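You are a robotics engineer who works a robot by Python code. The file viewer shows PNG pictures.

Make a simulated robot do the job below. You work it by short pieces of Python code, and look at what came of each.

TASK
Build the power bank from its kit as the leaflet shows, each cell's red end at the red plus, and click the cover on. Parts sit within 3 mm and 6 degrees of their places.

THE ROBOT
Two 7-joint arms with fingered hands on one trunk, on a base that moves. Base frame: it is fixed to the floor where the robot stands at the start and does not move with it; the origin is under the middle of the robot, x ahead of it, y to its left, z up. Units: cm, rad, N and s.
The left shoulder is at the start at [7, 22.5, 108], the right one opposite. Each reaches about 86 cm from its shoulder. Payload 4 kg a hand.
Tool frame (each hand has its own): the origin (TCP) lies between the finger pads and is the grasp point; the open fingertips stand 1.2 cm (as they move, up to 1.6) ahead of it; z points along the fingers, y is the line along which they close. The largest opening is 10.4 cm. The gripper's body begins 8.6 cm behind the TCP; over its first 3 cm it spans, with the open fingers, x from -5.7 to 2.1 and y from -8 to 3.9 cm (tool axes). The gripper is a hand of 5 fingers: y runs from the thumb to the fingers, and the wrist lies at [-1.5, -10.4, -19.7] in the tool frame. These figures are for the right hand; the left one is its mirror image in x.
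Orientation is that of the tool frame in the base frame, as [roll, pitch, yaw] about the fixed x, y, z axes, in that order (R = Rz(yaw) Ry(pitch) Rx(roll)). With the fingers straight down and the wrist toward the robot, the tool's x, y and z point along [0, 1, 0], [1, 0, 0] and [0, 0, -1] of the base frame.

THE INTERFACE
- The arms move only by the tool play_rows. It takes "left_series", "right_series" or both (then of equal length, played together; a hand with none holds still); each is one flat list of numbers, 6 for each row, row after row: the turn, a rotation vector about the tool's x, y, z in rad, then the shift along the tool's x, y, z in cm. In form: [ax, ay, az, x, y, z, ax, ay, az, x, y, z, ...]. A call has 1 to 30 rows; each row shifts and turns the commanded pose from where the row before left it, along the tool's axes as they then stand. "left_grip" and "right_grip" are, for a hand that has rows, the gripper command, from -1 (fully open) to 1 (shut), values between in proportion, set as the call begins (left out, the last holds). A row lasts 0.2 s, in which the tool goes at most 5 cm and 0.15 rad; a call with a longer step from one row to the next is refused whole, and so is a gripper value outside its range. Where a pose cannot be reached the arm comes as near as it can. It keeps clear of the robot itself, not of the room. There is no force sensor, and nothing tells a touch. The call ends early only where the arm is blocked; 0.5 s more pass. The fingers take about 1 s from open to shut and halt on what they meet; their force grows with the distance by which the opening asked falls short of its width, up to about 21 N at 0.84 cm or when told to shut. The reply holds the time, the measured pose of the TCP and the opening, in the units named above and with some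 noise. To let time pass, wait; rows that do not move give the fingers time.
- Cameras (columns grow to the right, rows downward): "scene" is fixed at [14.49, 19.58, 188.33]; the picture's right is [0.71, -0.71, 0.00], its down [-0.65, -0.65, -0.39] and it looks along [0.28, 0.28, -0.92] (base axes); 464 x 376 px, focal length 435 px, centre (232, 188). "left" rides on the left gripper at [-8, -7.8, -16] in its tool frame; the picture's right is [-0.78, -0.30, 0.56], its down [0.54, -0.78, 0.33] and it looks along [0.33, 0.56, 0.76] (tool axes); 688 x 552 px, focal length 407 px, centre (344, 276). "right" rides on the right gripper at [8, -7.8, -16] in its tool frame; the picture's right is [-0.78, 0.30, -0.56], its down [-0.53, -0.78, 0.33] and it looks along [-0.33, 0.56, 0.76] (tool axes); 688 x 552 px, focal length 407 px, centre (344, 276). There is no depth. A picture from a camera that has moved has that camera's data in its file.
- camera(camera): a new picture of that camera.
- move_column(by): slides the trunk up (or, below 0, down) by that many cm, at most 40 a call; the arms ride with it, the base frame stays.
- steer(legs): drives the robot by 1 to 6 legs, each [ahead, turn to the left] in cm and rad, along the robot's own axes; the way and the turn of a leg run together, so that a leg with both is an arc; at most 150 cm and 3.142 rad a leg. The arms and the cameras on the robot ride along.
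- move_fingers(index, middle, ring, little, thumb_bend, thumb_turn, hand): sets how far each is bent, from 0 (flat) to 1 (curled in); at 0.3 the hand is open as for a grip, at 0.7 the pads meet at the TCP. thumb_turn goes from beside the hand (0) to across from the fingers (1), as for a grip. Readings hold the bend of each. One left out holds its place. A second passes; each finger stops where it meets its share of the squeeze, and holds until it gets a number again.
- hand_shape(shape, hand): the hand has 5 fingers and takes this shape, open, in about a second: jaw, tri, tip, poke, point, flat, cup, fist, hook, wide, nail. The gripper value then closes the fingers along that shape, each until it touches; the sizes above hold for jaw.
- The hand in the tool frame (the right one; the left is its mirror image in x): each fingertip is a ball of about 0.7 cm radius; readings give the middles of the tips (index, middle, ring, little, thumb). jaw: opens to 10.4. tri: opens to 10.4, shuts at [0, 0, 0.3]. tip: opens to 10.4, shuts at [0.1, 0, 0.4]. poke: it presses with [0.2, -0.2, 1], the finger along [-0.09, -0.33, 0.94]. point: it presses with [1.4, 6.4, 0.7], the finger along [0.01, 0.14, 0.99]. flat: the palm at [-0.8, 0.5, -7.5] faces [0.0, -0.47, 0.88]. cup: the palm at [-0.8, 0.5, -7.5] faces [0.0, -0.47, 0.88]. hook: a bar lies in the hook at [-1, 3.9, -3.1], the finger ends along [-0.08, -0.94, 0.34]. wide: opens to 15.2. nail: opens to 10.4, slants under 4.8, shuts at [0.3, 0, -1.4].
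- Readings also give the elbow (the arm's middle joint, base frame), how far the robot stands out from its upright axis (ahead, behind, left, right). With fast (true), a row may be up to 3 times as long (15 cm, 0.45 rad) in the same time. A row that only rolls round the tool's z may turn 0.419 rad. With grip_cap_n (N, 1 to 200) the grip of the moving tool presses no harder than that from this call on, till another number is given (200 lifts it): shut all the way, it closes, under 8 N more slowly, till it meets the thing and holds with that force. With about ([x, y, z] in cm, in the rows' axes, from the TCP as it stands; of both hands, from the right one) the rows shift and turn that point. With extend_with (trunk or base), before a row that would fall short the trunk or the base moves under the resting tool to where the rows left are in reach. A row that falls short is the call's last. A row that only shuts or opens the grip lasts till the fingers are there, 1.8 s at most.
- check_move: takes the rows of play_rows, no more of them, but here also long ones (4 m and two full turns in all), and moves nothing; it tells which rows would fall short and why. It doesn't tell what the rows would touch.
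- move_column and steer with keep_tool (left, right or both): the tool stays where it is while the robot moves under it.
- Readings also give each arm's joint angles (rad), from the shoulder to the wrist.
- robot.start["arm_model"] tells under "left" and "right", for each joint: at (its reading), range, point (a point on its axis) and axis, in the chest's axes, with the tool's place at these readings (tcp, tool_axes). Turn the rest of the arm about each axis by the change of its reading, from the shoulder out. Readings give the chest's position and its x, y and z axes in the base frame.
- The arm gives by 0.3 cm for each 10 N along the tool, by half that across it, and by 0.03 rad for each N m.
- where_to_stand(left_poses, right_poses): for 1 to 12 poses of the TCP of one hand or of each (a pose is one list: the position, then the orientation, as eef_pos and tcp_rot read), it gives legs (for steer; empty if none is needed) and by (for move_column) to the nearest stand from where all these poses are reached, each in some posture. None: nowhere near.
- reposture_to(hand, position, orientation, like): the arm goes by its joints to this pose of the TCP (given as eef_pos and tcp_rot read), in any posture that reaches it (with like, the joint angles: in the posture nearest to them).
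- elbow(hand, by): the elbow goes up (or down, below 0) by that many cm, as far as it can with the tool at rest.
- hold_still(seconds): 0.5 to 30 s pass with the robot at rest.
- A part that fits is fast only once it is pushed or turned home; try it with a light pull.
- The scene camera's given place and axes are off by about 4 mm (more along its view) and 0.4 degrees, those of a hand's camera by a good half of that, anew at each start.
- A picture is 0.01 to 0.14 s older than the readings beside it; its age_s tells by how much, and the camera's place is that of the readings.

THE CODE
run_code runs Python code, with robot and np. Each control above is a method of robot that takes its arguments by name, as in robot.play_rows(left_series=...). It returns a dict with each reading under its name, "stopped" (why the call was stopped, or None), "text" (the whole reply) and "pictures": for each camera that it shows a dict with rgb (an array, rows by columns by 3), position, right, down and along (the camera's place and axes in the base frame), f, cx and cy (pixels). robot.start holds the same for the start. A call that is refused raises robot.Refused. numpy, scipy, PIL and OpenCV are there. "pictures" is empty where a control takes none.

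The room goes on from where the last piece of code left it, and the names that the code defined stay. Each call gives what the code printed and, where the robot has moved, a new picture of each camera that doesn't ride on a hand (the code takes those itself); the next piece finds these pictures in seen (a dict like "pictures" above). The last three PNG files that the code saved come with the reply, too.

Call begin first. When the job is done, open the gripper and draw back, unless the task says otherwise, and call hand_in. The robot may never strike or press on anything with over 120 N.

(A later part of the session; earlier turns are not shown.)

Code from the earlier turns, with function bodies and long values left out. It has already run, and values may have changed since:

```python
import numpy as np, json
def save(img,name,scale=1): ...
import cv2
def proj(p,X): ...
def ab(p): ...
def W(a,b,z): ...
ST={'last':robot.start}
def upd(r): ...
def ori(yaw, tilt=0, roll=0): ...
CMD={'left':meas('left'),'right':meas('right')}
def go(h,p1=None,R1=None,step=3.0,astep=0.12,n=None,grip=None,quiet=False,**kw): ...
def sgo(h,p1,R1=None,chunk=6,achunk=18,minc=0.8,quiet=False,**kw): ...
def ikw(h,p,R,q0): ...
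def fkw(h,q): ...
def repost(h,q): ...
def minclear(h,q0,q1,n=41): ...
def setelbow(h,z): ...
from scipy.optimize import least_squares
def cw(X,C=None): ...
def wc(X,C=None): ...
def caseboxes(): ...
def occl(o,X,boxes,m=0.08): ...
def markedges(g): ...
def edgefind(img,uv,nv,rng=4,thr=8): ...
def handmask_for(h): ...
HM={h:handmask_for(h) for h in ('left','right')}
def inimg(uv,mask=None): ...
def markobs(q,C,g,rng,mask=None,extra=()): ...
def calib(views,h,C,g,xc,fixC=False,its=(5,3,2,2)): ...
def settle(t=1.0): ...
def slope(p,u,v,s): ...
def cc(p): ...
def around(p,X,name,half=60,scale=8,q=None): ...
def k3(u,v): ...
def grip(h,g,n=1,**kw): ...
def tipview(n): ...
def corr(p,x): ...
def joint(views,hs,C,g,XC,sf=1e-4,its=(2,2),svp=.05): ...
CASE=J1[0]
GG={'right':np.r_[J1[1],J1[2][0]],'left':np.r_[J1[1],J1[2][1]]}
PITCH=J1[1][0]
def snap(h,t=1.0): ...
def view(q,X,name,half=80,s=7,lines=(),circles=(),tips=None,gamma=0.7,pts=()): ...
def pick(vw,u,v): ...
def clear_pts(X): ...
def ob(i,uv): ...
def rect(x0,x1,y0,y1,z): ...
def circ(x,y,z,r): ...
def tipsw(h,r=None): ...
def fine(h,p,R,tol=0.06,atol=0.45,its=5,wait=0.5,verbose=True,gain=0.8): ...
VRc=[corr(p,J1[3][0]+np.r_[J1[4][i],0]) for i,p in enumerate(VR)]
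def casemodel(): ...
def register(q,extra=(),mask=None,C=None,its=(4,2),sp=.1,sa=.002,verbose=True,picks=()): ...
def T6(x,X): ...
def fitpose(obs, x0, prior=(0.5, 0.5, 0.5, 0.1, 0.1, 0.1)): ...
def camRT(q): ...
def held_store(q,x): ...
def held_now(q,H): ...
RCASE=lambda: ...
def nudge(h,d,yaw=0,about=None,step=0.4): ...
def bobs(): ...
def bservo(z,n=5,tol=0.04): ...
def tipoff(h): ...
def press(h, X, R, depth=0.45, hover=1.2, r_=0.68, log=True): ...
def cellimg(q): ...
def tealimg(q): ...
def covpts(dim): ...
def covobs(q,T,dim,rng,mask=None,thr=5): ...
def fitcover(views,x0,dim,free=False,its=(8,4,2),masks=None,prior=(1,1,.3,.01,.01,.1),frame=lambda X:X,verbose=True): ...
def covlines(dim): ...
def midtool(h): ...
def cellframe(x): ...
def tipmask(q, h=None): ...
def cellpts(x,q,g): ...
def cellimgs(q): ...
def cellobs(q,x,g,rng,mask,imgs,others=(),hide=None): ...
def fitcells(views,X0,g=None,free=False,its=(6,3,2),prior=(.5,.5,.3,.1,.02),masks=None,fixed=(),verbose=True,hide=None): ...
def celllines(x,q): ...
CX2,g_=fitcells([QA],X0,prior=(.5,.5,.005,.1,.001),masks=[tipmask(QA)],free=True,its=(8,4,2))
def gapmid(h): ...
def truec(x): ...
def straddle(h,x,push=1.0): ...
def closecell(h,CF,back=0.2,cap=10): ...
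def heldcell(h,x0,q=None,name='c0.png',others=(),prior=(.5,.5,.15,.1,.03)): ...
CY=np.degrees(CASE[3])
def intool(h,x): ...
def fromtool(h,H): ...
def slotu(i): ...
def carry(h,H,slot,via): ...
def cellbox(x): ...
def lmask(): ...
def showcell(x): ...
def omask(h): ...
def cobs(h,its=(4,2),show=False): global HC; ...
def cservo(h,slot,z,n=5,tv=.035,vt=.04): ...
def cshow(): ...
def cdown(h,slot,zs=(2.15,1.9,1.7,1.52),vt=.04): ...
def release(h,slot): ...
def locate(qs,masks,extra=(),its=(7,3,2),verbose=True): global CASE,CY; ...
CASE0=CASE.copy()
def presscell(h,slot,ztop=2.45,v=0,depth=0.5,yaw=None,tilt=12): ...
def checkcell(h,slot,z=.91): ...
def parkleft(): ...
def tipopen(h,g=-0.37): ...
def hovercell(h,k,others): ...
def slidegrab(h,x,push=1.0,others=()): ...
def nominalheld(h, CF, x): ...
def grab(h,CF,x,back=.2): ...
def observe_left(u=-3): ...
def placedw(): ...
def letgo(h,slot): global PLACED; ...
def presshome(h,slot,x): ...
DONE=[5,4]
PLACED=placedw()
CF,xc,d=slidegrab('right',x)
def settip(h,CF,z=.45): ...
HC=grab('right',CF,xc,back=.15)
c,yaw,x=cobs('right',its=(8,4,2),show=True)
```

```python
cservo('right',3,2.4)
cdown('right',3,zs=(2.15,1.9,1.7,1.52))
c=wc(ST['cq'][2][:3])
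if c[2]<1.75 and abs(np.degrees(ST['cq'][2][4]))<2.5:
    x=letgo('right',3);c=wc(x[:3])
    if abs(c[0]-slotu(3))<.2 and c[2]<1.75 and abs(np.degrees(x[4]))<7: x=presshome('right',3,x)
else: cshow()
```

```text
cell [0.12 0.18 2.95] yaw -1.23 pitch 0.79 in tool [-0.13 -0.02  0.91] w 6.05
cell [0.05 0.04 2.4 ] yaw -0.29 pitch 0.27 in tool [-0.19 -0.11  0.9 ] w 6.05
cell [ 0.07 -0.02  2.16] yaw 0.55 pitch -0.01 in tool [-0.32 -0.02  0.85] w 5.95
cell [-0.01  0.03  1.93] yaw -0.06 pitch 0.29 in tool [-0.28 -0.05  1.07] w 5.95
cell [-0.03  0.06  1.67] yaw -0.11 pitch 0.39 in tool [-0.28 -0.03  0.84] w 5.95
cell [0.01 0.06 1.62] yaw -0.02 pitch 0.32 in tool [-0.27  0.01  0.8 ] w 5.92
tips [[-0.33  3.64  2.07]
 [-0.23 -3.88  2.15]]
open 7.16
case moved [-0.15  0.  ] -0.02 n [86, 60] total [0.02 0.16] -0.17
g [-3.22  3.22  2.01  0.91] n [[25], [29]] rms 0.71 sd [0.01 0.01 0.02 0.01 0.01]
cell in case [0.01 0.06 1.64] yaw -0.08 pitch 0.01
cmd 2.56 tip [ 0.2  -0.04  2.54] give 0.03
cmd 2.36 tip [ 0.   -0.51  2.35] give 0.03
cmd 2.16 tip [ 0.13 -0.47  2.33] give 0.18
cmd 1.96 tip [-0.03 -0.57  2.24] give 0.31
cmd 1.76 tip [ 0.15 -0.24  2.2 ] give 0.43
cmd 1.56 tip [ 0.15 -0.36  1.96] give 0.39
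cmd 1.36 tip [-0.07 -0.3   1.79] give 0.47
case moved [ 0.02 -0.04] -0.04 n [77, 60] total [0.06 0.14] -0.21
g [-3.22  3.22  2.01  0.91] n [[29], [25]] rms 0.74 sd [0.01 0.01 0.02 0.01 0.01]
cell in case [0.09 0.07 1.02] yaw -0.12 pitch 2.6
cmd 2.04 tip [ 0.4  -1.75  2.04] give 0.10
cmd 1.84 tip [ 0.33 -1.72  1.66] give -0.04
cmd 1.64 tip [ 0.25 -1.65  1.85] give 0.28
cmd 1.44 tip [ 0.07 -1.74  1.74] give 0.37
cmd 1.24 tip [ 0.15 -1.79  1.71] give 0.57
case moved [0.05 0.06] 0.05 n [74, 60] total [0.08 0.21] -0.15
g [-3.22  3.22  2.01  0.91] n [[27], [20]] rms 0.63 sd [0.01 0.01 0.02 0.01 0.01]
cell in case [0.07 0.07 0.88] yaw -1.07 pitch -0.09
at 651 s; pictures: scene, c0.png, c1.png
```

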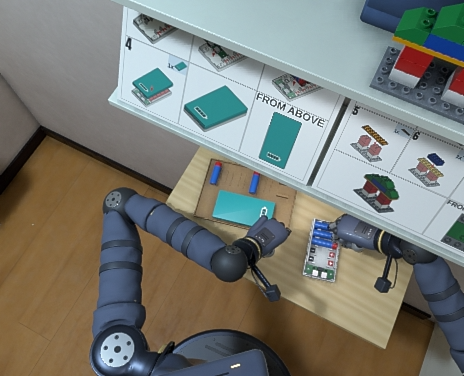

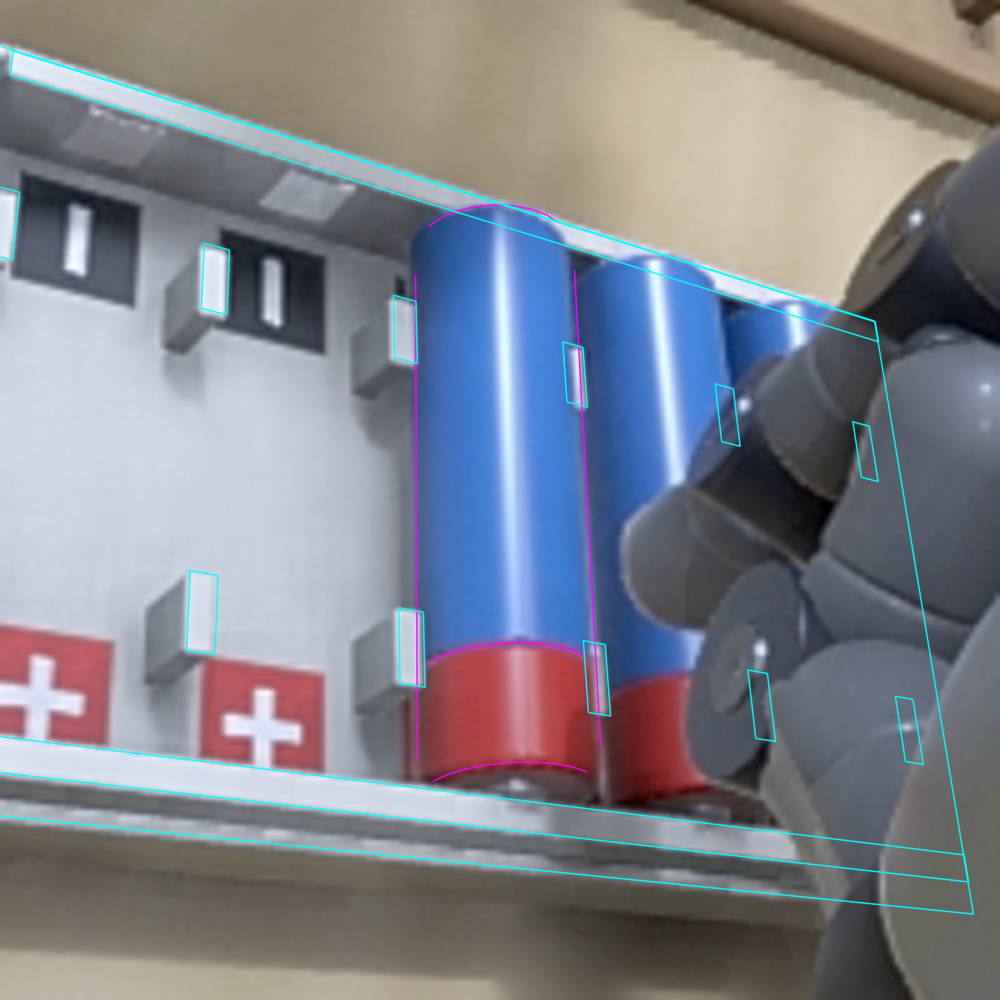

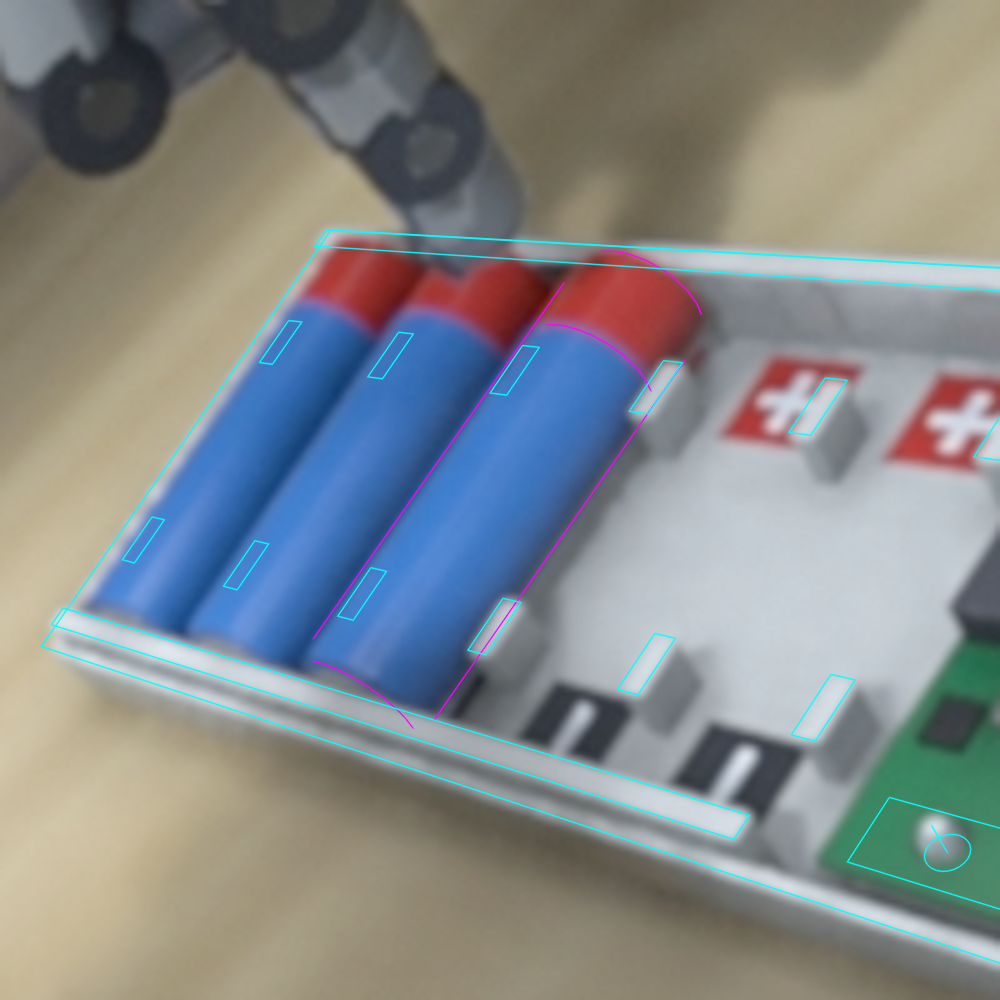

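```python
def rimedges(d):
    hy,u0,u1,zw,yi,yo,zr=d;X=[];N=[];K=[]
    for s in (1,-1):
        for u in np.linspace(-8.4,5.3,18): X.append([u,s*hy,zw]);N.append([0,-s,0]);K.append(0)
        for u in np.linspace(-5.3,5.4,14): X.append([u,s*yi,zr]);N.append([0,s,0]);K.append(1)
        for u in np.linspace(-5.3,5.4,14): X.append([u,s*yo,zr]);N.append([0,-s,0]);K.append(2)
    for v in (-3.2,-2.8,-2.4,-2.05,-.15,.15,2.05,2.4,2.8,3.2): X.append([u0,v,zw]);N.append([1,0,0]);K.append(0)
    for v in np.linspace(-3,3,10): X.append([u1,v,zw]);N.append([-1,0,0]);K.append(0)
    return np.array(X,float),np.array(N,float),np.array(K)
def edgeobs(q,X,N,img,rng,thr,C):
    uv=proj(q,cw(X,C));t=np.c_[-N[:,1],N[:,0],N[:,2]]
    tv=proj(q,cw(X+t*.05,C))-uv;nv=np.c_[tv[:,1],-tv[:,0]];nv/=np.linalg.norm(nv,axis=1)[:,None]
    nv*=np.sign(((proj(q,cw(X+N*.05,C))-uv)*nv).sum(1))[:,None]
    e,ok=edgefind(img,uv,nv,rng,thr);return uv,e,nv,ok
def rimobs(q,C,d,rng,mask,extra=()):
    X,N,K=rimedges(d);o=wc(q['position'],C)
    uv,e,nv,ok=edgeobs(q,X,N,q['rgb'][...,2].astype(float),min(rng,2.5),7,C)
    facing=((o-X)*N).sum(1)<0     # the face below this edge looks at the camera
    hy,u0,u1,zw,yi,yo,zr=d
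    rails=[([-5.72,min(s*yi,s*yo),0],[5.8,max(s*yi,s*yo),zr]) for s in (1,-1)]
    hid=occl(o,X+[0,0,.001],rails,m=.05)&(K==0)
    # far rail's outer edge counts only where it hides the wall
    Xw=X.copy();Xw[:,1]=np.sign(X[:,1])*hy;Xw[:,2]=zw;wallhid=occl(o,Xw,rails,m=-.03)
    use=(K==0)|((K==1)&facing)|((K==2)&wallhid)
    ok&=use&~hid&inimg(uv,mask)&~occl(o,X,list(extra))
    return np.where(ok)[0],e[ok],nv[ok]
RD_=np.array([3.87,-9.14,5.95,.93,3.32,3.62,1.23])
for it in range(3):
    obs=[rimobs(q,CASE0,RD_,2.5,HM['right']) for q in VRc]
    def res(d):
        Xw=cw(rimedges(d)[0],CASE0);out=[]
        for q,(idx,e,nv) in zip(VRc,obs):
            rr=((proj(q,Xw[idx])-e)*nv).sum(1)/.5;out.append(np.sign(rr)*np.sqrt(np.log1p(rr**2)))
        return np.concatenate(out)
    s=least_squares(res,RD_);RD_=s.x
print(RD_.round(3),[len(o[0]) for o in obs],np.sqrt(np.mean(s.fun**2)),np.sqrt(np.diag(np.linalg.inv(s.jac.T@s.jac))).round(3))
```

```text
[ 3.9  -9.17  6.05  0.92  3.32  3.68  1.24] [61, 45, 56, 76, 66, 75, 67, 56, 56] 0.5126868071561416 [0.   0.   0.01 0.01 0.   0.02 0.01]
at 651 s; pictures: none, as the robot has not moved
```

```python
def boardobs(q,C,rng,mask,extra=()):
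    X=[];N=[]
    for y in np.r_[np.linspace(.9,3.1,6),-np.linspace(.9,3.1,6)]: X.append([1.1,y,0]);N.append([-1,0,0])
    for s in (1,-1):
        for x in np.linspace(-.7,.9,5): X.append([x,s*3.36,0]);N.append([0,-s,0])
        for y in np.linspace(2.0,2.9,3): X.append([-1.1,s*y,0]);N.append([1,0,0])
    X=np.array(X,float)+[-7.34,0,.70];N=np.array(N,float);o=wc(q['position'],C)
    X[((o-X)*N).sum(1)<0,2]-=.15
    f=q['rgb'].astype(float);uv,e,nv,ok=edgeobs(q,X,N,f[...,1]-f[...,0],rng,5,C)
    B=[([-8.85,min(s*.45,s*1.76),.7],[-7.43,max(s*.45,s*1.76),1.33]) for s in (1,-1)]+[([-7.2,-.66,.7],[-6.36,.66,1.32])]+[([-9.2,min(s*3.7,s*3.9),0],[6,max(s*3.7,s*3.9),.93]) for s in (1,-1)]+[([-9.17,-3.9,0],[-8.97,3.9,.93])]+[([-8.9,min(s*3.1,s*3.6),0],[-8.6,max(s*3.1,s*3.6),1.25]) for s in (1,-1)]
    ok&=inimg(uv,mask)&~occl(o,X,B+caseboxes()+list(extra),m=.06)
    return X[ok],e[ok],nv[ok]
def caseobs(q,C,rng,mask,extra=()):
    g=GG[q['h']];i1,e1,n1=markobs(q,C,g,rng,mask,extra);i2,e2,n2=rimobs(q,C,RD_,rng,mask,[(np.array(a)+[0,.15,0],np.array(b)-[0,.15,0]) for a,b in extra]);X3,e3,n3=boardobs(q,C,rng,mask,extra)
    return np.r_[markedges(g)[0][i1],rimedges(RD_)[0][i2],X3],np.r_[e1,e2,e3],np.r_[n1,n2,n3],(len(i1),len(i2),len(X3))
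def rob(rr): return np.sign(rr)*np.sqrt(np.log1p(rr**2))
def register(q,extra=(),mask=None,C=None,its=(4,2),sp=.1,sa=.002,verbose=True):
    C=CASE if C is None else C;x=np.zeros(6);s_=np.array([sp]*3+[sa]*3);mask=HM[q['h']] if mask is None else mask
    for rng in its:
        X,e,nv,n=caseobs(corr(q,x),C,rng,mask,extra);Xw=cw(X,C)
        s=least_squares(lambda z:np.r_[rob(((proj(corr(q,z),Xw)-e)*nv).sum(1)/.5),z/s_],x,x_scale=s_);x=s.x
    q2=corr(q,x);q2['edges']=e
    if verbose:
        X_=cw([-3,0,1],C);print('reg',q['h'],n,'rms',np.sqrt(np.mean(s.fun[:len(X)]**2)).round(2),'shift px',proj(q2,X_)-proj(q,X_),'x',x[:3],x[3:]*1000)
    return q2
def locate(qs,masks,extra=(),its=(8,5,3,2),verbose=True):
    global CASE,CY
    C=CASE.copy();n=len(qs);dv=np.zeros((n,6));sv=np.array([.06]*3+[.0015]*3)
    for rng in its:
        obs=[caseobs(corr(q,dv[i]),C,rng,masks[i],extra) for i,q in enumerate(qs)]
        def res(z):
            C_=np.r_[z[0],z[1],C[2],z[2]];d=z[3:].reshape(n,6)
            return np.concatenate([rob(((proj(corr(q,d[i]),cw(obs[i][0],C_))-obs[i][1])*obs[i][2]).sum(1)/.5) for i,q in enumerate(qs)]+[(d/sv).ravel()])
        s=least_squares(res,np.r_[C[0],C[1],C[3],dv.ravel()],x_scale=np.r_[.1,.1,.01,np.tile(sv,n)],max_nfev=15);C=np.r_[s.x[:2],C[2],s.x[2]];dv=s.x[3:].reshape(n,6)
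    if verbose: print('case moved',wc(C[:3])[:2],round(np.degrees(C[3]-CASE[3]),2),'n',[o[3] for o in obs],'rms',np.sqrt(np.mean(s.fun**2)).round(2),'total',(C-CASE0)[:2],round(np.degrees(C[3]-CASE0[3]),2))
    CASE=C;CY=np.degrees(C[3])
def casemodel():
    Ls=[]
    for s in (1,-1):
        Ls+=[rect(-5.72,5.85,s*3.32,s*3.66,1.24),rect(-8.87,-8.6,s*3.1,s*3.58,1.22)]
        for i in range(6): Ls.append(rect((i-2.5)*PITCH-.14,(i-2.5)*PITCH+.14,s*1.42,s*2.2,.93))
    return Ls+[rect(-9.17,6.05,-3.9,3.9,.92)]
DONE=[5,4,3];PLACED=placedw();ex=[cellbox(x) for x in PLACED]
qa=snap('right',0);qb=snap('left',0)
locate([qa,qb],[omask('right'),omask('left')],ex)
qa=register(qa,ex,omask('right'));qb=register(qb,ex,omask('left'))
for i,q in enumerate((qa,qb)):
    im=cv2.resize(q['rgb'],None,fx=2,fy=2,interpolation=cv2.INTER_CUBIC)
    for e in q['edges']: cv2.circle(im,tuple((e*2).round().astype(int).tolist()),1,(255,0,255),-1)
    save(im,f'c{i}.png')
```

```text
case moved [-0.01  0.02] 0.12 n [(74, 31, 24), (60, 38, 25)] rms 0.6 total [0.05 0.22] -0.03
reg right (74, 31, 24) rms 0.48 shift px [0.06 1.72] x [ 0.05 -0.09 -0.13] [ 0.57 -1.08 -0.4 ]
reg left (60, 38, 25) rms 0.65 shift px [ 0.78 -1.  ] x [0.03 0.03 0.11] [ 0.36 -1.23  0.94]
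at 651 s; pictures: c0.png, c1.png
```

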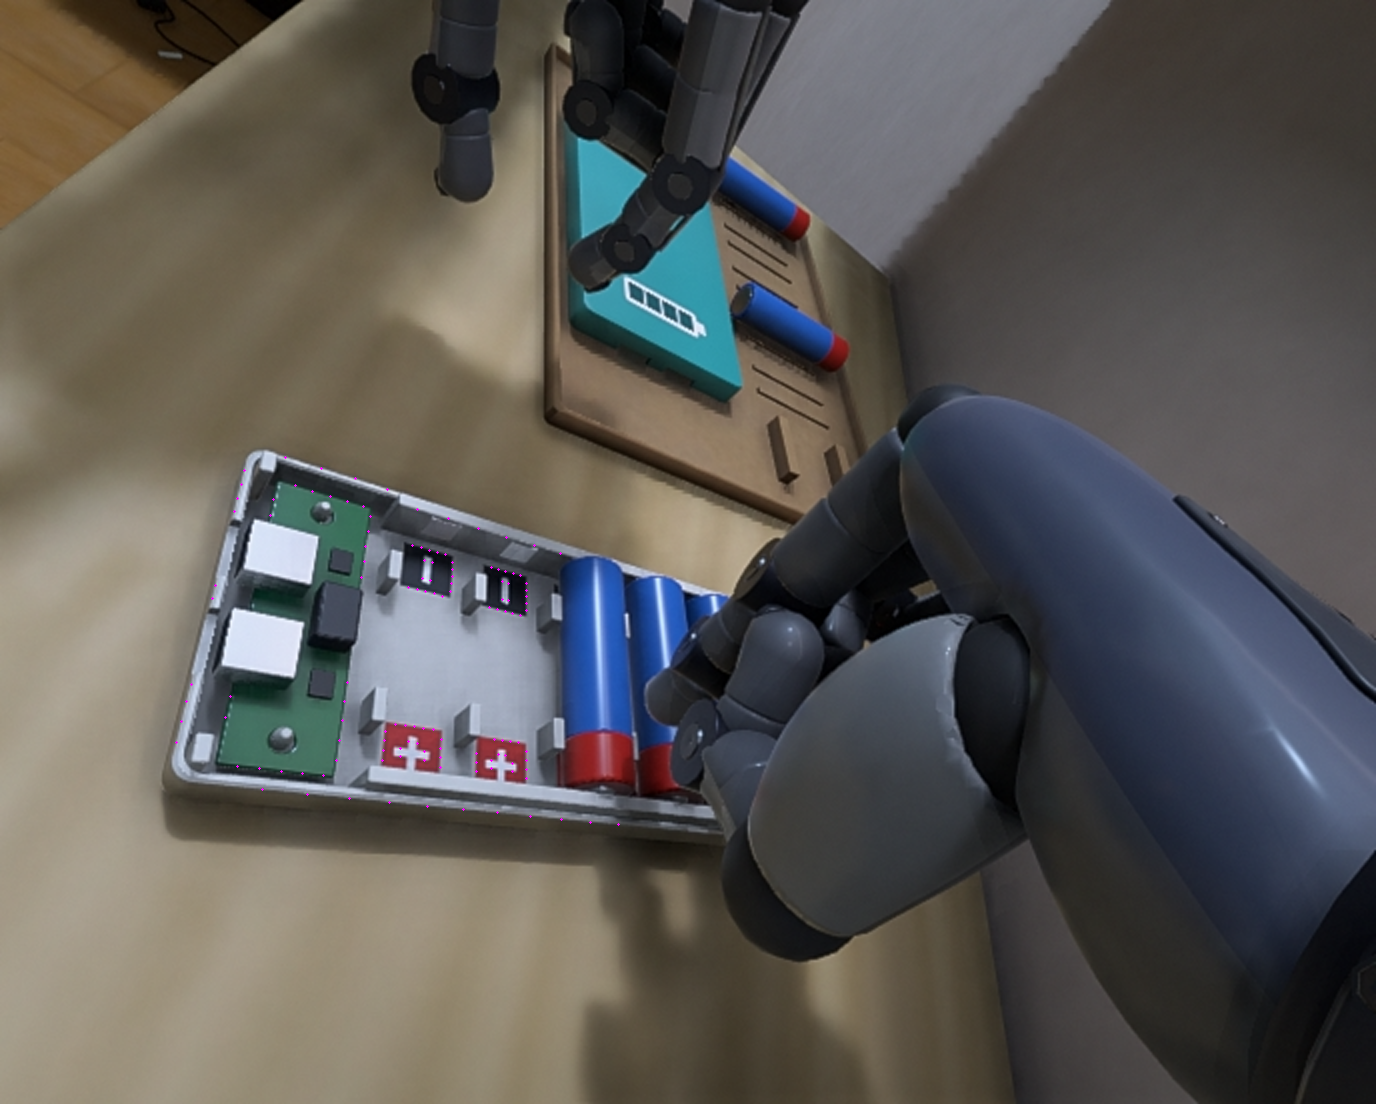

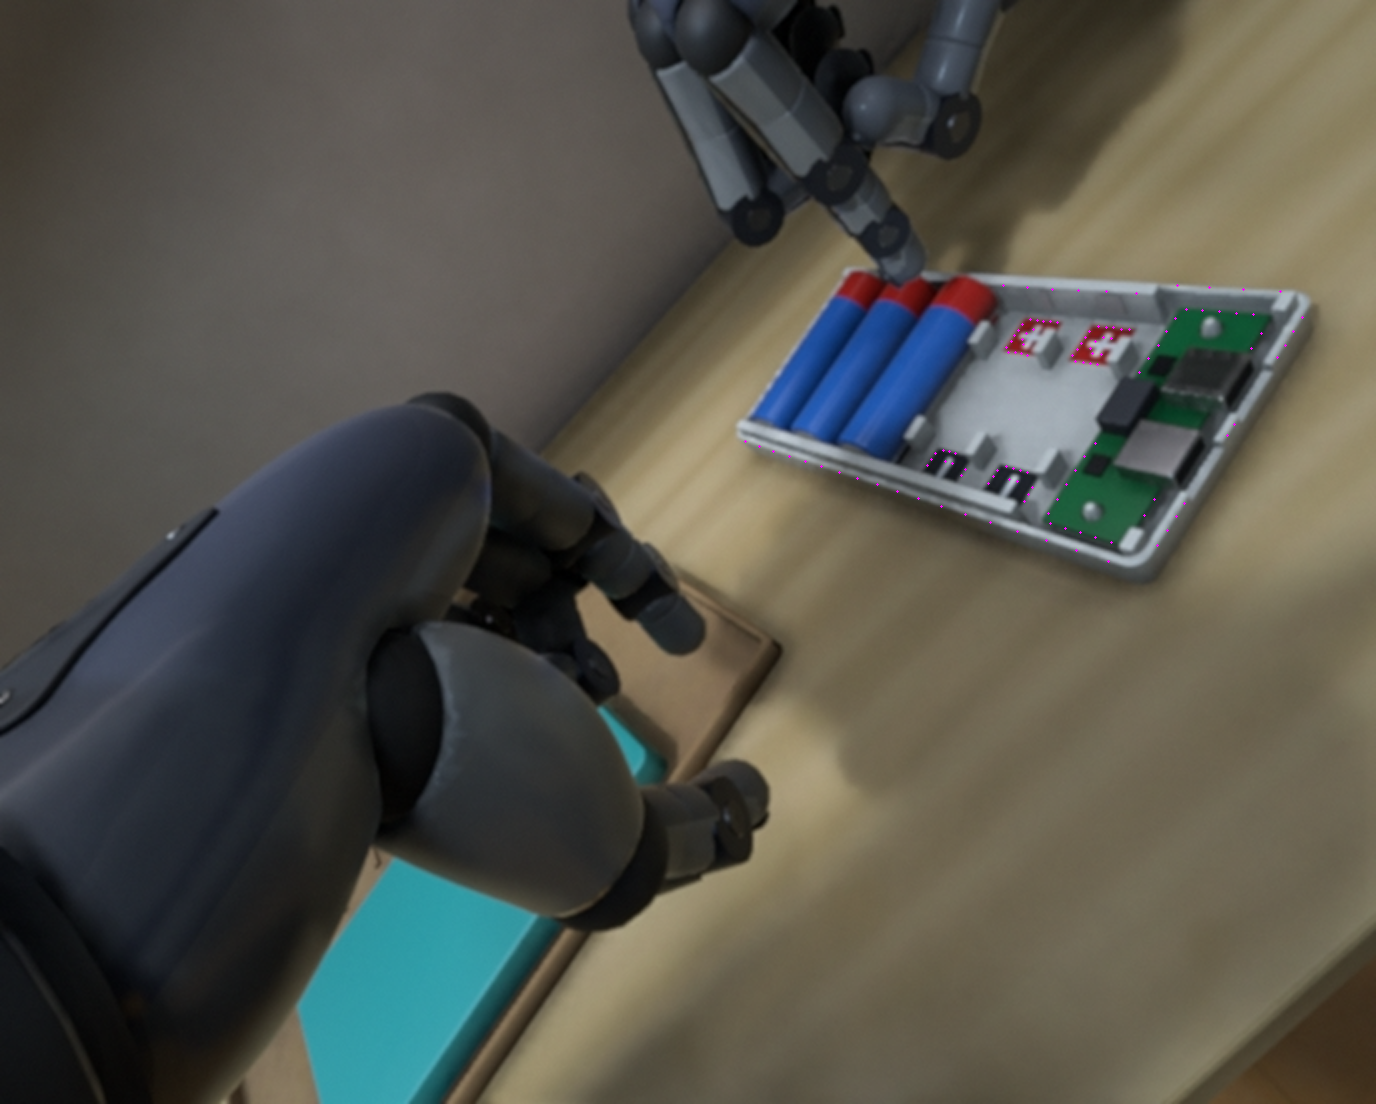

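```python
go('right',CMD['right'][0]+[0,0,.7],quiet=True)
def observe_right(u=-3):
    sgo('right',cw([u,-11.5,5]),ori(CY+30,12),chunk=6,minc=.3)
observe_right(-3)
tipopen('right',0.45)
tipopen('left')
sgo('left',W(56,26,85),ori(25,3),chunk=5,minc=.3)
x=hovercell('left',4,[])
CF,xc,d=slidegrab('left',x)
```

```text
right t 654.0 stop None pos [55.66 13.24 85.51] abz [57.06 -4.21 85.51] rpy [167.7   -0.11 151.72] w 0.0 elbow [ 30.22 -39.77  94.8 ] err [0.08 0.08 0.16] [ 0.31 -0.04  0.02]
   clear [ 5.69 22.47 15.13] q [ 1.36  1.24 -1.1   2.18  1.45 -0.99  0.28]
open 3.05
open 7.6
left t 662.2 stop None pos [45.64 41.65 84.94] abz [56.1  25.9  84.94] rpy [177.1   -0.11 114.71] w 7.6 elbow [38.88 54.79 94.34] err [ 0.12 -0.07 -0.06] [ 0.06  0.14 -0.29]
   clear [ 6.95 25.86  8.37] q [ 1.46  0.63 -1.19  2.14  0.95 -1.8   1.36]
left t 664.6 stop None pos [51.83 48.61 84.32] abz [64.1  30.66 84.32] rpy [-179.91    0.06  120.78] w 7.6 elbow [37.99 55.18 94.56] err [ 0.17 -0.05 -0.11] [-0.1   0.05 -0.21]
   clear [ 2.5  16.72  8.67] q [ 1.46  0.64 -1.2   1.83  0.93 -1.68  1.19]
g [-3.22  3.22  2.01  0.91] n [[39]] rms 0.43 sd [0.01 0.01 0.   0.01 0.  ]
shift from plan [array([-0.03,  0.05])] 30.770027809231745
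fine left 2 err [-0.04 -0.    0.06] [-0.06 -0.01  0.01]
fine left 0 err [ 0.04 -0.01 -0.01] [-0.06 -0.01  0.01]
tips [[ 5.29 -0.02  0.42]
 [-3.45 -0.03  0.6 ]] 7.52
cell slid [ 0.53  0.05 -0.  ] 30.981766719405883
at 673 s; pictures: scene, c0.png
```

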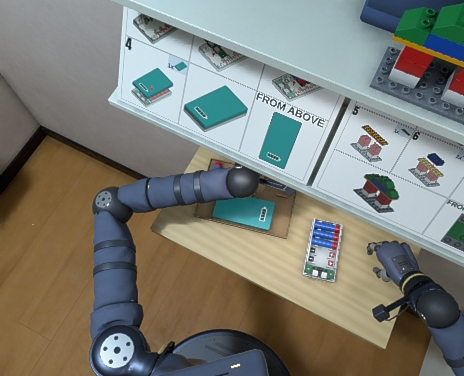

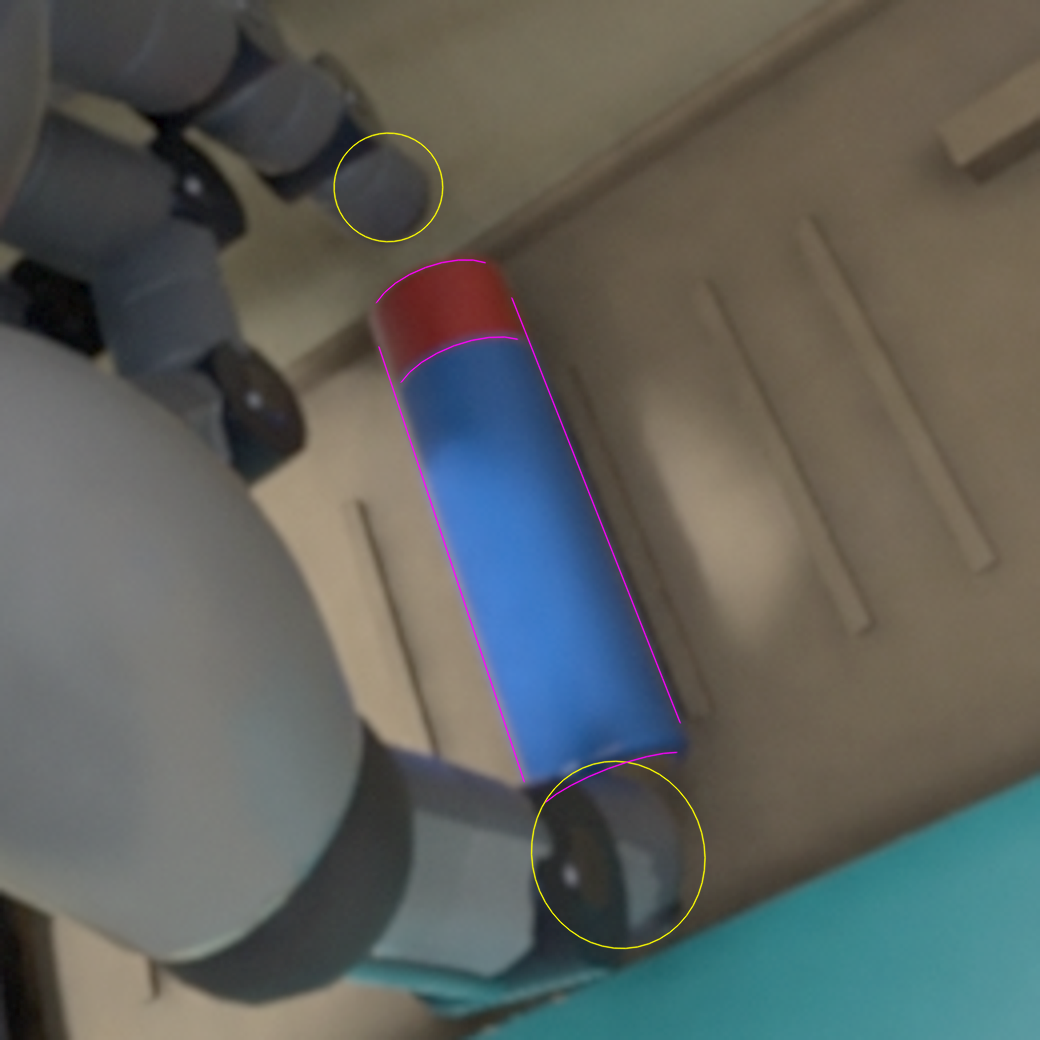

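```python
HC=grab('left',CF,xc,back=.15)
carry('left',HC,2,[(W(58,19,84.4),-15)])
c,yaw,x=cobs('left',its=(8,4,2),show=True);cshow()
```

```text
tips [[ 5.29 -0.02  0.42]
 [-3.45 -0.03  0.6 ]]
closed 6.16 [[ 4.5   0.03  0.62]
 [-2.93 -0.01  0.65]] (array([0.02, 0.09, 1.  ]), array([ 0.,  1., -0.]))
lifted 6.16
left t 685.4 stop None pos [50.08 23.5  84.48] abz [54.84  7.26 84.48] rpy [179.97  -0.29  31.68] w 6.05 elbow [43.52 44.47 91.95] err [-0.04  0.04  0.13] [ 0.12 -0.26 -0.01]
   clear [ 2.24 16.68  5.33] q [ 1.42  0.28 -1.14  1.69  1.49 -1.33 -0.04]
reg left (48, 27, 26) rms 0.64 shift px [-0.34 -1.35] x [ 0.01  0.03 -0.12] [-0.85 -0.04  0.49]
reg right (59, 35, 25) rms 0.53 shift px [0.44 0.78] x [ 0.02 -0.03 -0.05] [ 0.48 -0.65 -0.81]
g [-3.22  3.22  2.01  0.91] n [[28], [30]] rms 0.64 sd [0.01 0.01 0.02 0.   0.01]
cell [-2.28  0.12  3.2 ] yaw 0.34 pitch -0.08 in tool [-0.08  0.07  0.91] w 6.05
at 686 s; pictures: scene, c0.png, c1.png
```

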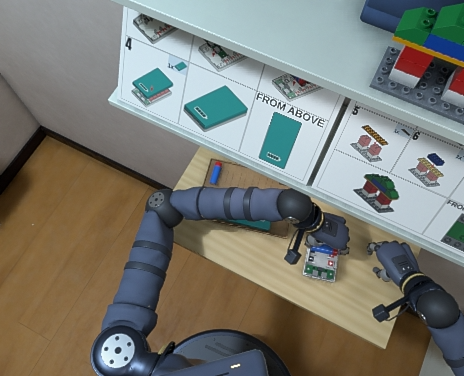

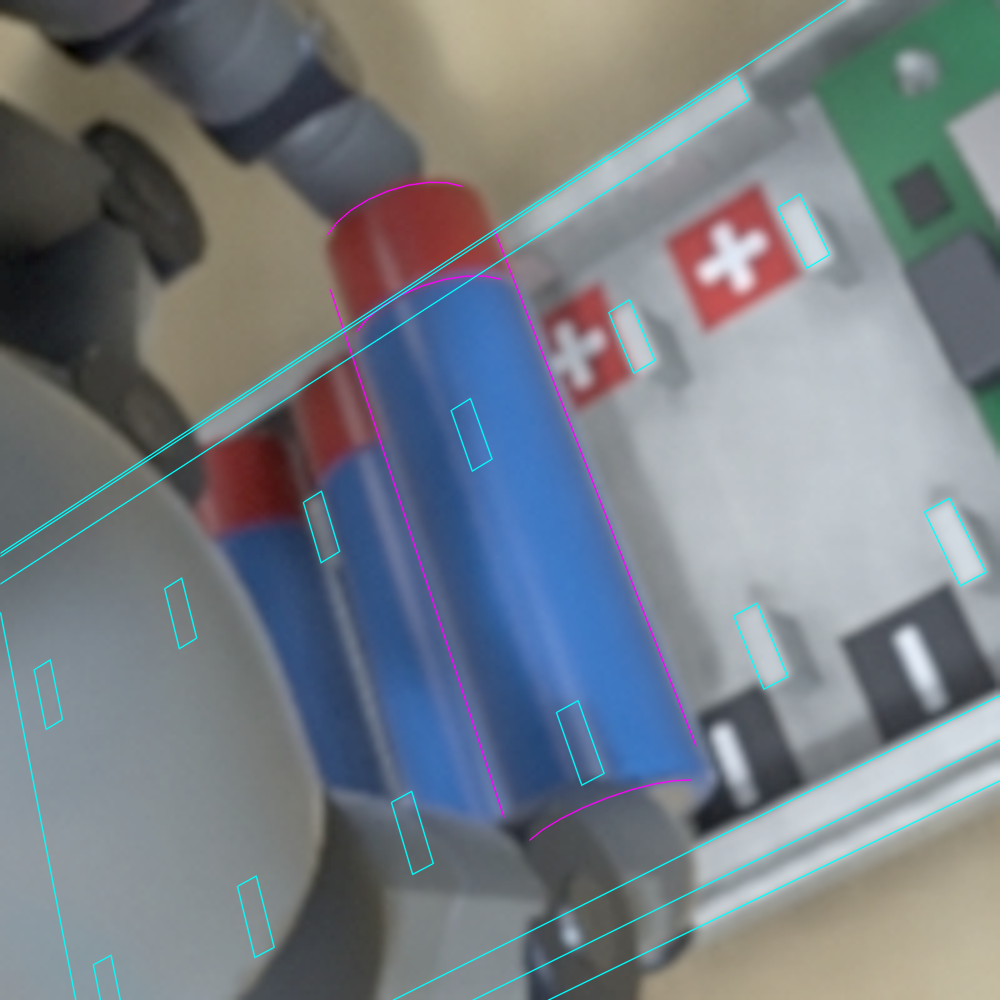

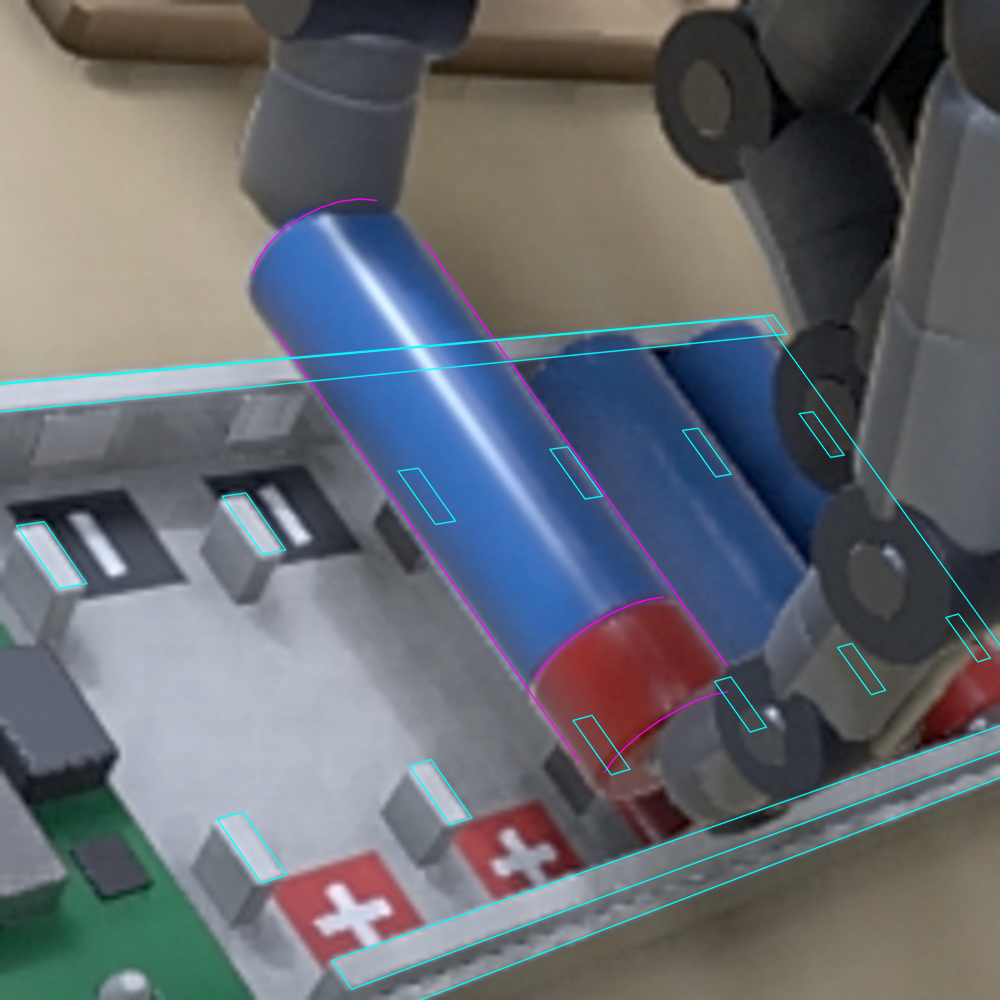

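```python
cservo('left',2,2.4,vt=.055)
cdown('left',2,zs=(2.15,1.9,1.7,1.52),vt=.055)
c=wc(ST['cq'][2][:3])
if c[2]<1.75 and abs(np.degrees(ST['cq'][2][4]))<2.5:
    x=letgo('left',2);c=wc(x[:3])
    if abs(c[0]-slotu(2))<.2 and c[2]<1.75 and abs(np.degrees(x[4]))<7: x=presshome('left',2,x)
else: cshow()
```

```text
cell [-2.27  0.12  3.2 ] yaw 0.59 pitch 0.18 in tool [-0.06  0.07  0.91] w 6.05
cell [-2.23  0.08  2.38] yaw -0.43 pitch -0.72 in tool [0.04 0.05 0.9 ] w 6.05
cell [-2.3   0.02  2.15] yaw -0.16 pitch -0.34 in tool [-0.01  0.05  0.95] w 6.05
cell [-2.24  0.11  1.86] yaw -0.20 pitch -0.45 in tool [ 0.01 -0.    0.78] w 6.05
cell [-2.23  0.08  1.74] yaw -0.29 pitch -0.90 in tool [-0.01 -0.01  0.91] w 6.05
cell [-2.18  0.08  1.65] yaw -0.35 pitch -0.72 in tool [-0.01  0.02  0.87] w 6.04
tips [[-2.19 -3.65  2.14]
 [-2.09  3.81  2.22]]
open 7.21
case moved [ 0.04 -0.07] 0.15 n [(41, 26, 26), (34, 34, 25)] rms 0.62 total [0.12 0.18] 0.12
g [-3.22  3.22  2.01  0.91] n [[27], [30]] rms 0.56 sd [0.01 0.01 0.02 0.01 0.01]
cell in case [-2.17  0.07  1.62] yaw -0.33 pitch 0.51
cmd 2.54 tip [-2.34 -0.28  2.51] give -0.04
cmd 2.34 tip [-2.33 -0.3   2.43] give 0.08
cmd 2.14 tip [-2.48 -0.28  2.43] give 0.29
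cmd 1.94 tip [-2.39 -0.5   2.15] give 0.28
cmd 1.74 tip [-2.25 -0.55  2.25] give 0.49
cmd 1.54 tip [-2.21 -0.52  1.97] give 0.41
cmd 1.34 tip [-2.3  -0.37  1.99] give 0.69
case moved [-0.04 -0.02] -0.07 n [(38, 23, 25), (34, 35, 25)] rms 0.61 total [0.1  0.15] 0.05
g [-3.22  3.22  2.01  0.91] n [[28], [27]] rms 0.59 sd [0.01 0.01 0.02 0.01 0.01]
cell in case [-2.13  0.07  1.23] yaw -0.49 pitch -6.03
cmd 2.38 tip [-2.42  1.85  2.27] give -0.11
cmd 2.18 tip [-2.28  1.98  2.18] give -0.01
cmd 1.98 tip [-2.17  1.97  2.08] give 0.08
cmd 1.78 tip [-2.36  1.92  2.1 ] give 0.23
cmd 1.58 tip [-2.17  1.79  1.9 ] give 0.23
cmd 1.38 tip [-2.41  2.16  1.68] give 0.26
cmd 1.18 tip [-2.34  2.01  1.65] give 0.48
case moved [ 0.12 -0.14] 0.44 n [(36, 26, 25), (13, 25, 12)] rms 0.79 total [0.28 0.09] 0.49
g [-3.22  3.22  2.01  0.91] n [[27], [24]] rms 0.65 sd [0.01 0.01 0.02 0.01 0.01]
cell in case [-2.11  0.08  0.89] yaw -1.48 pitch -0.84
at 732 s; pictures: scene, c0.png, c1.png
```

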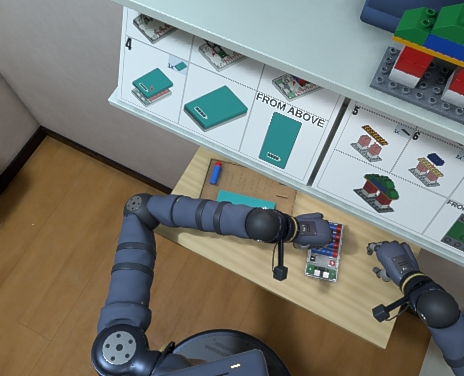

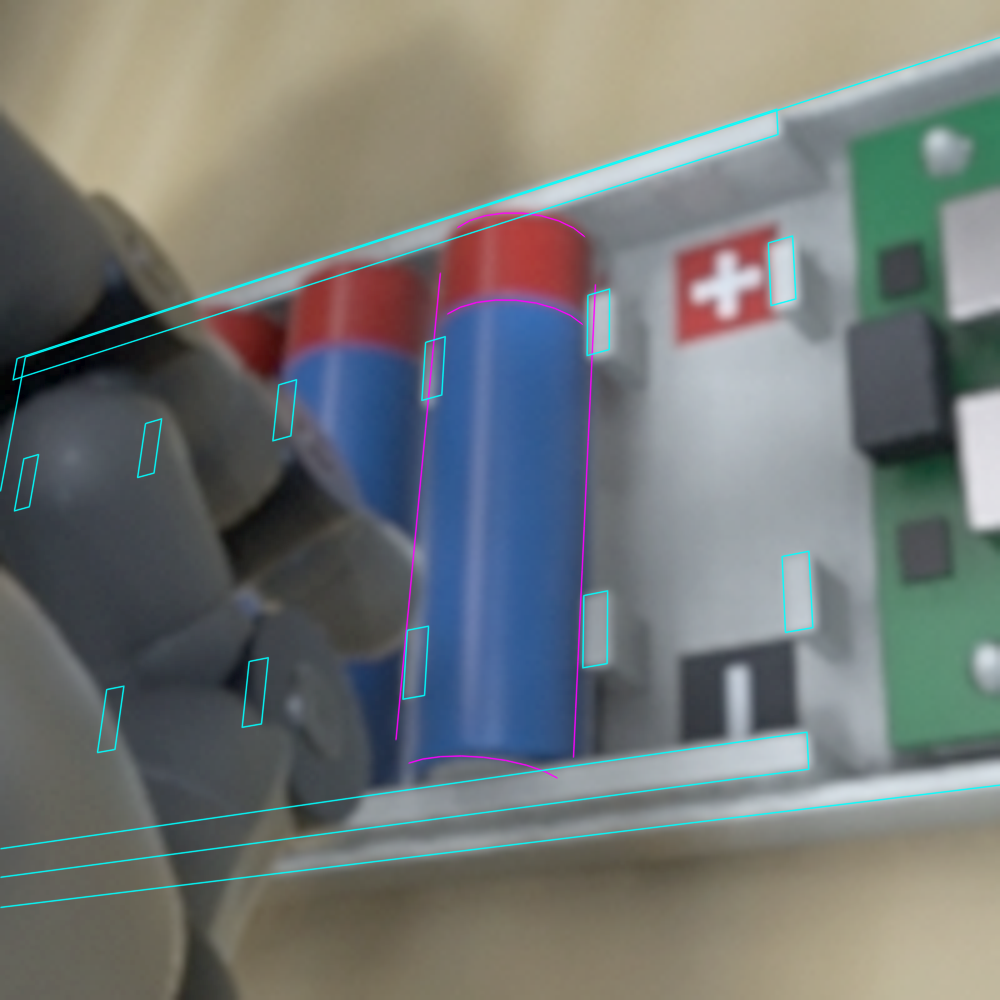

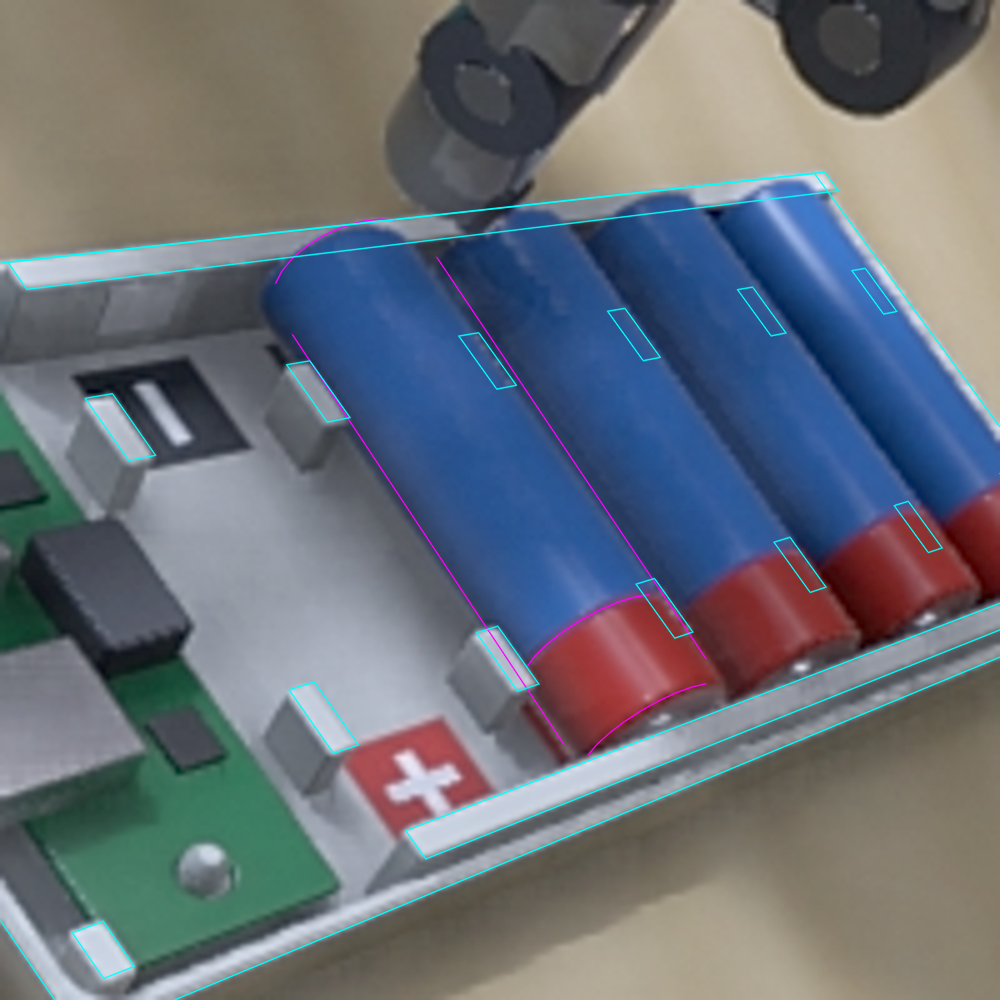

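```python
DONE=[5,4,3,2];PLACED=placedw()
import inspect
print(CX2)
print(CMD)
r=robot.camera(camera='scene')
from PIL import Image
Image.fromarray(r['pictures']['scene']['rgb']).resize((928,752)).save('s.png')
```

```text
[[46.04 57.92 81.42  0.54 -0.  ]
 [47.99 54.88 81.42  3.68  0.  ]
 [49.84 51.78 81.42  3.68 -0.  ]
 [51.6  48.63 81.42  0.54 -0.  ]
 [53.55 45.6  81.42  3.68 -0.  ]]
{'left': (array([49.3 , 25.23, 84.62]), array([[ 0.62,  0.77,  0.16],
       [ 0.79, -0.61, -0.13],
       [ 0.  ,  0.21, -0.98]])), 'right': (array([55.58, 13.16, 85.35]), array([[-0.88,  0.46,  0.1 ],
       [ 0.47,  0.86,  0.18],
       [ 0.  ,  0.21, -0.98]]))}
at 732 s; pictures: s.png
```

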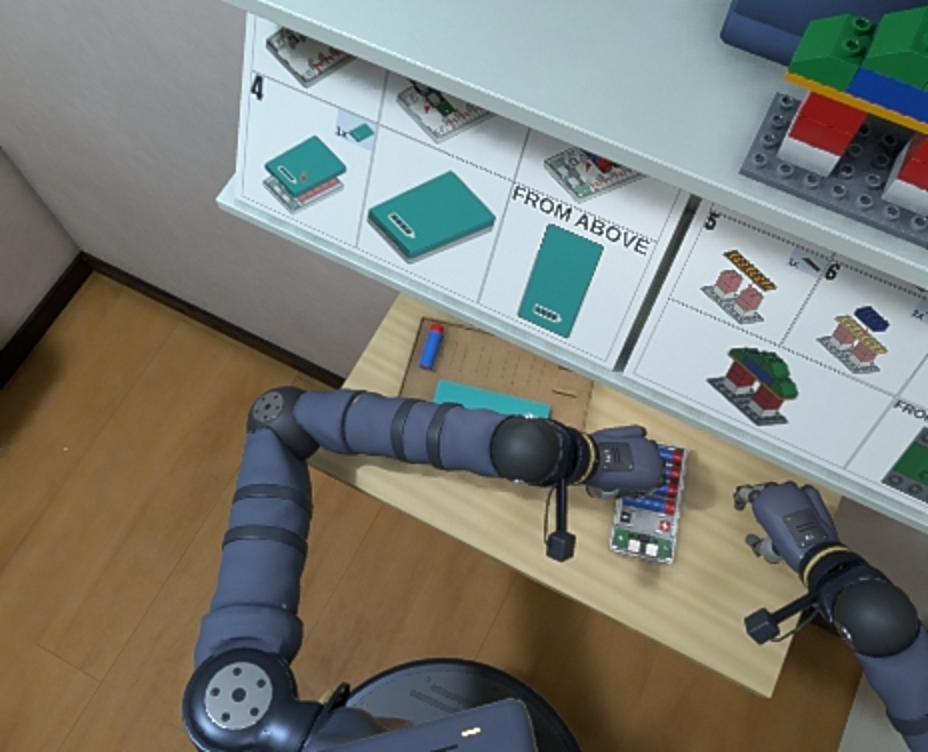

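```python
go('left',CMD['left'][0]+[0,0,.6]); tipopen('left')
sgo('left',W(56,26,85),ori(25,3),chunk=5,minc=.3)
sgo('left',W(58,36,84.8),ori(31,0),chunk=5,minc=.3)
x=hovercell('left',1,[])
q=snap('left',0);view(q,x[:3],'c0.png',200,3,lines=celllines(x,q),tips='left')
print(x, ab(x[:3]))
```

```text
left t 732.7 stop None pos [49.18 25.28 85.01] abz [54.52  9.23 85.01] rpy [168.11  -0.06  51.74] w 0.01 elbow [41.24 49.71 89.73] err [-0.12  0.05 -0.21] [ 0.11  0.05 -0.04]
open 6.86
left t 740.1 stop None pos [45.35 41.75 85.1 ] abz [55.85 26.08 85.1 ] rpy [176.76   0.17 114.99] w 6.86 elbow [38.41 54.78 94.31] err [-0.17  0.03  0.1 ] [-0.05 -0.29 -0.01]
   clear [ 7.26 26.29  8.4 ] q [ 1.46  0.63 -1.18  2.15  0.95 -1.81  1.36]
left t 742.6 stop None pos [44.4  51.9  84.66] abz [58.01 36.05 84.66] rpy [-179.97    0.    120.44] w 6.86 elbow [32.71 60.54 94.25] err [ 0.    0.05 -0.14] [-0.02  0.03 -0.56]
   clear [ 4.4  22.84 11.26] q [ 1.46  0.87 -1.15  2.06  1.03 -1.7   1.19]
left t 744.2 stop None pos [46.06 58.03 84.25] abz [61.45 41.39 84.25] rpy [-179.91    0.    120.61] w 6.86 elbow [30.94 62.1  94.01] err [-0.04  0.01 -0.19] [-0.05  0.08 -0.32]
   clear [ 2.9  19.45 11.73] q [ 1.43  0.94 -1.13  1.92  1.03 -1.58  1.01]
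g [-3.22  3.22  2.01  0.91] n [[38]] rms 0.35 sd [0.01 0.01 0.   0.01 0.  ]
shift from plan [array([0.01, 0.08])] 30.850402923377573
[46.01 57.99 81.42  0.54 -0.  ] [61.39 41.36 81.42]
at 745 s; pictures: scene, c0.png
```

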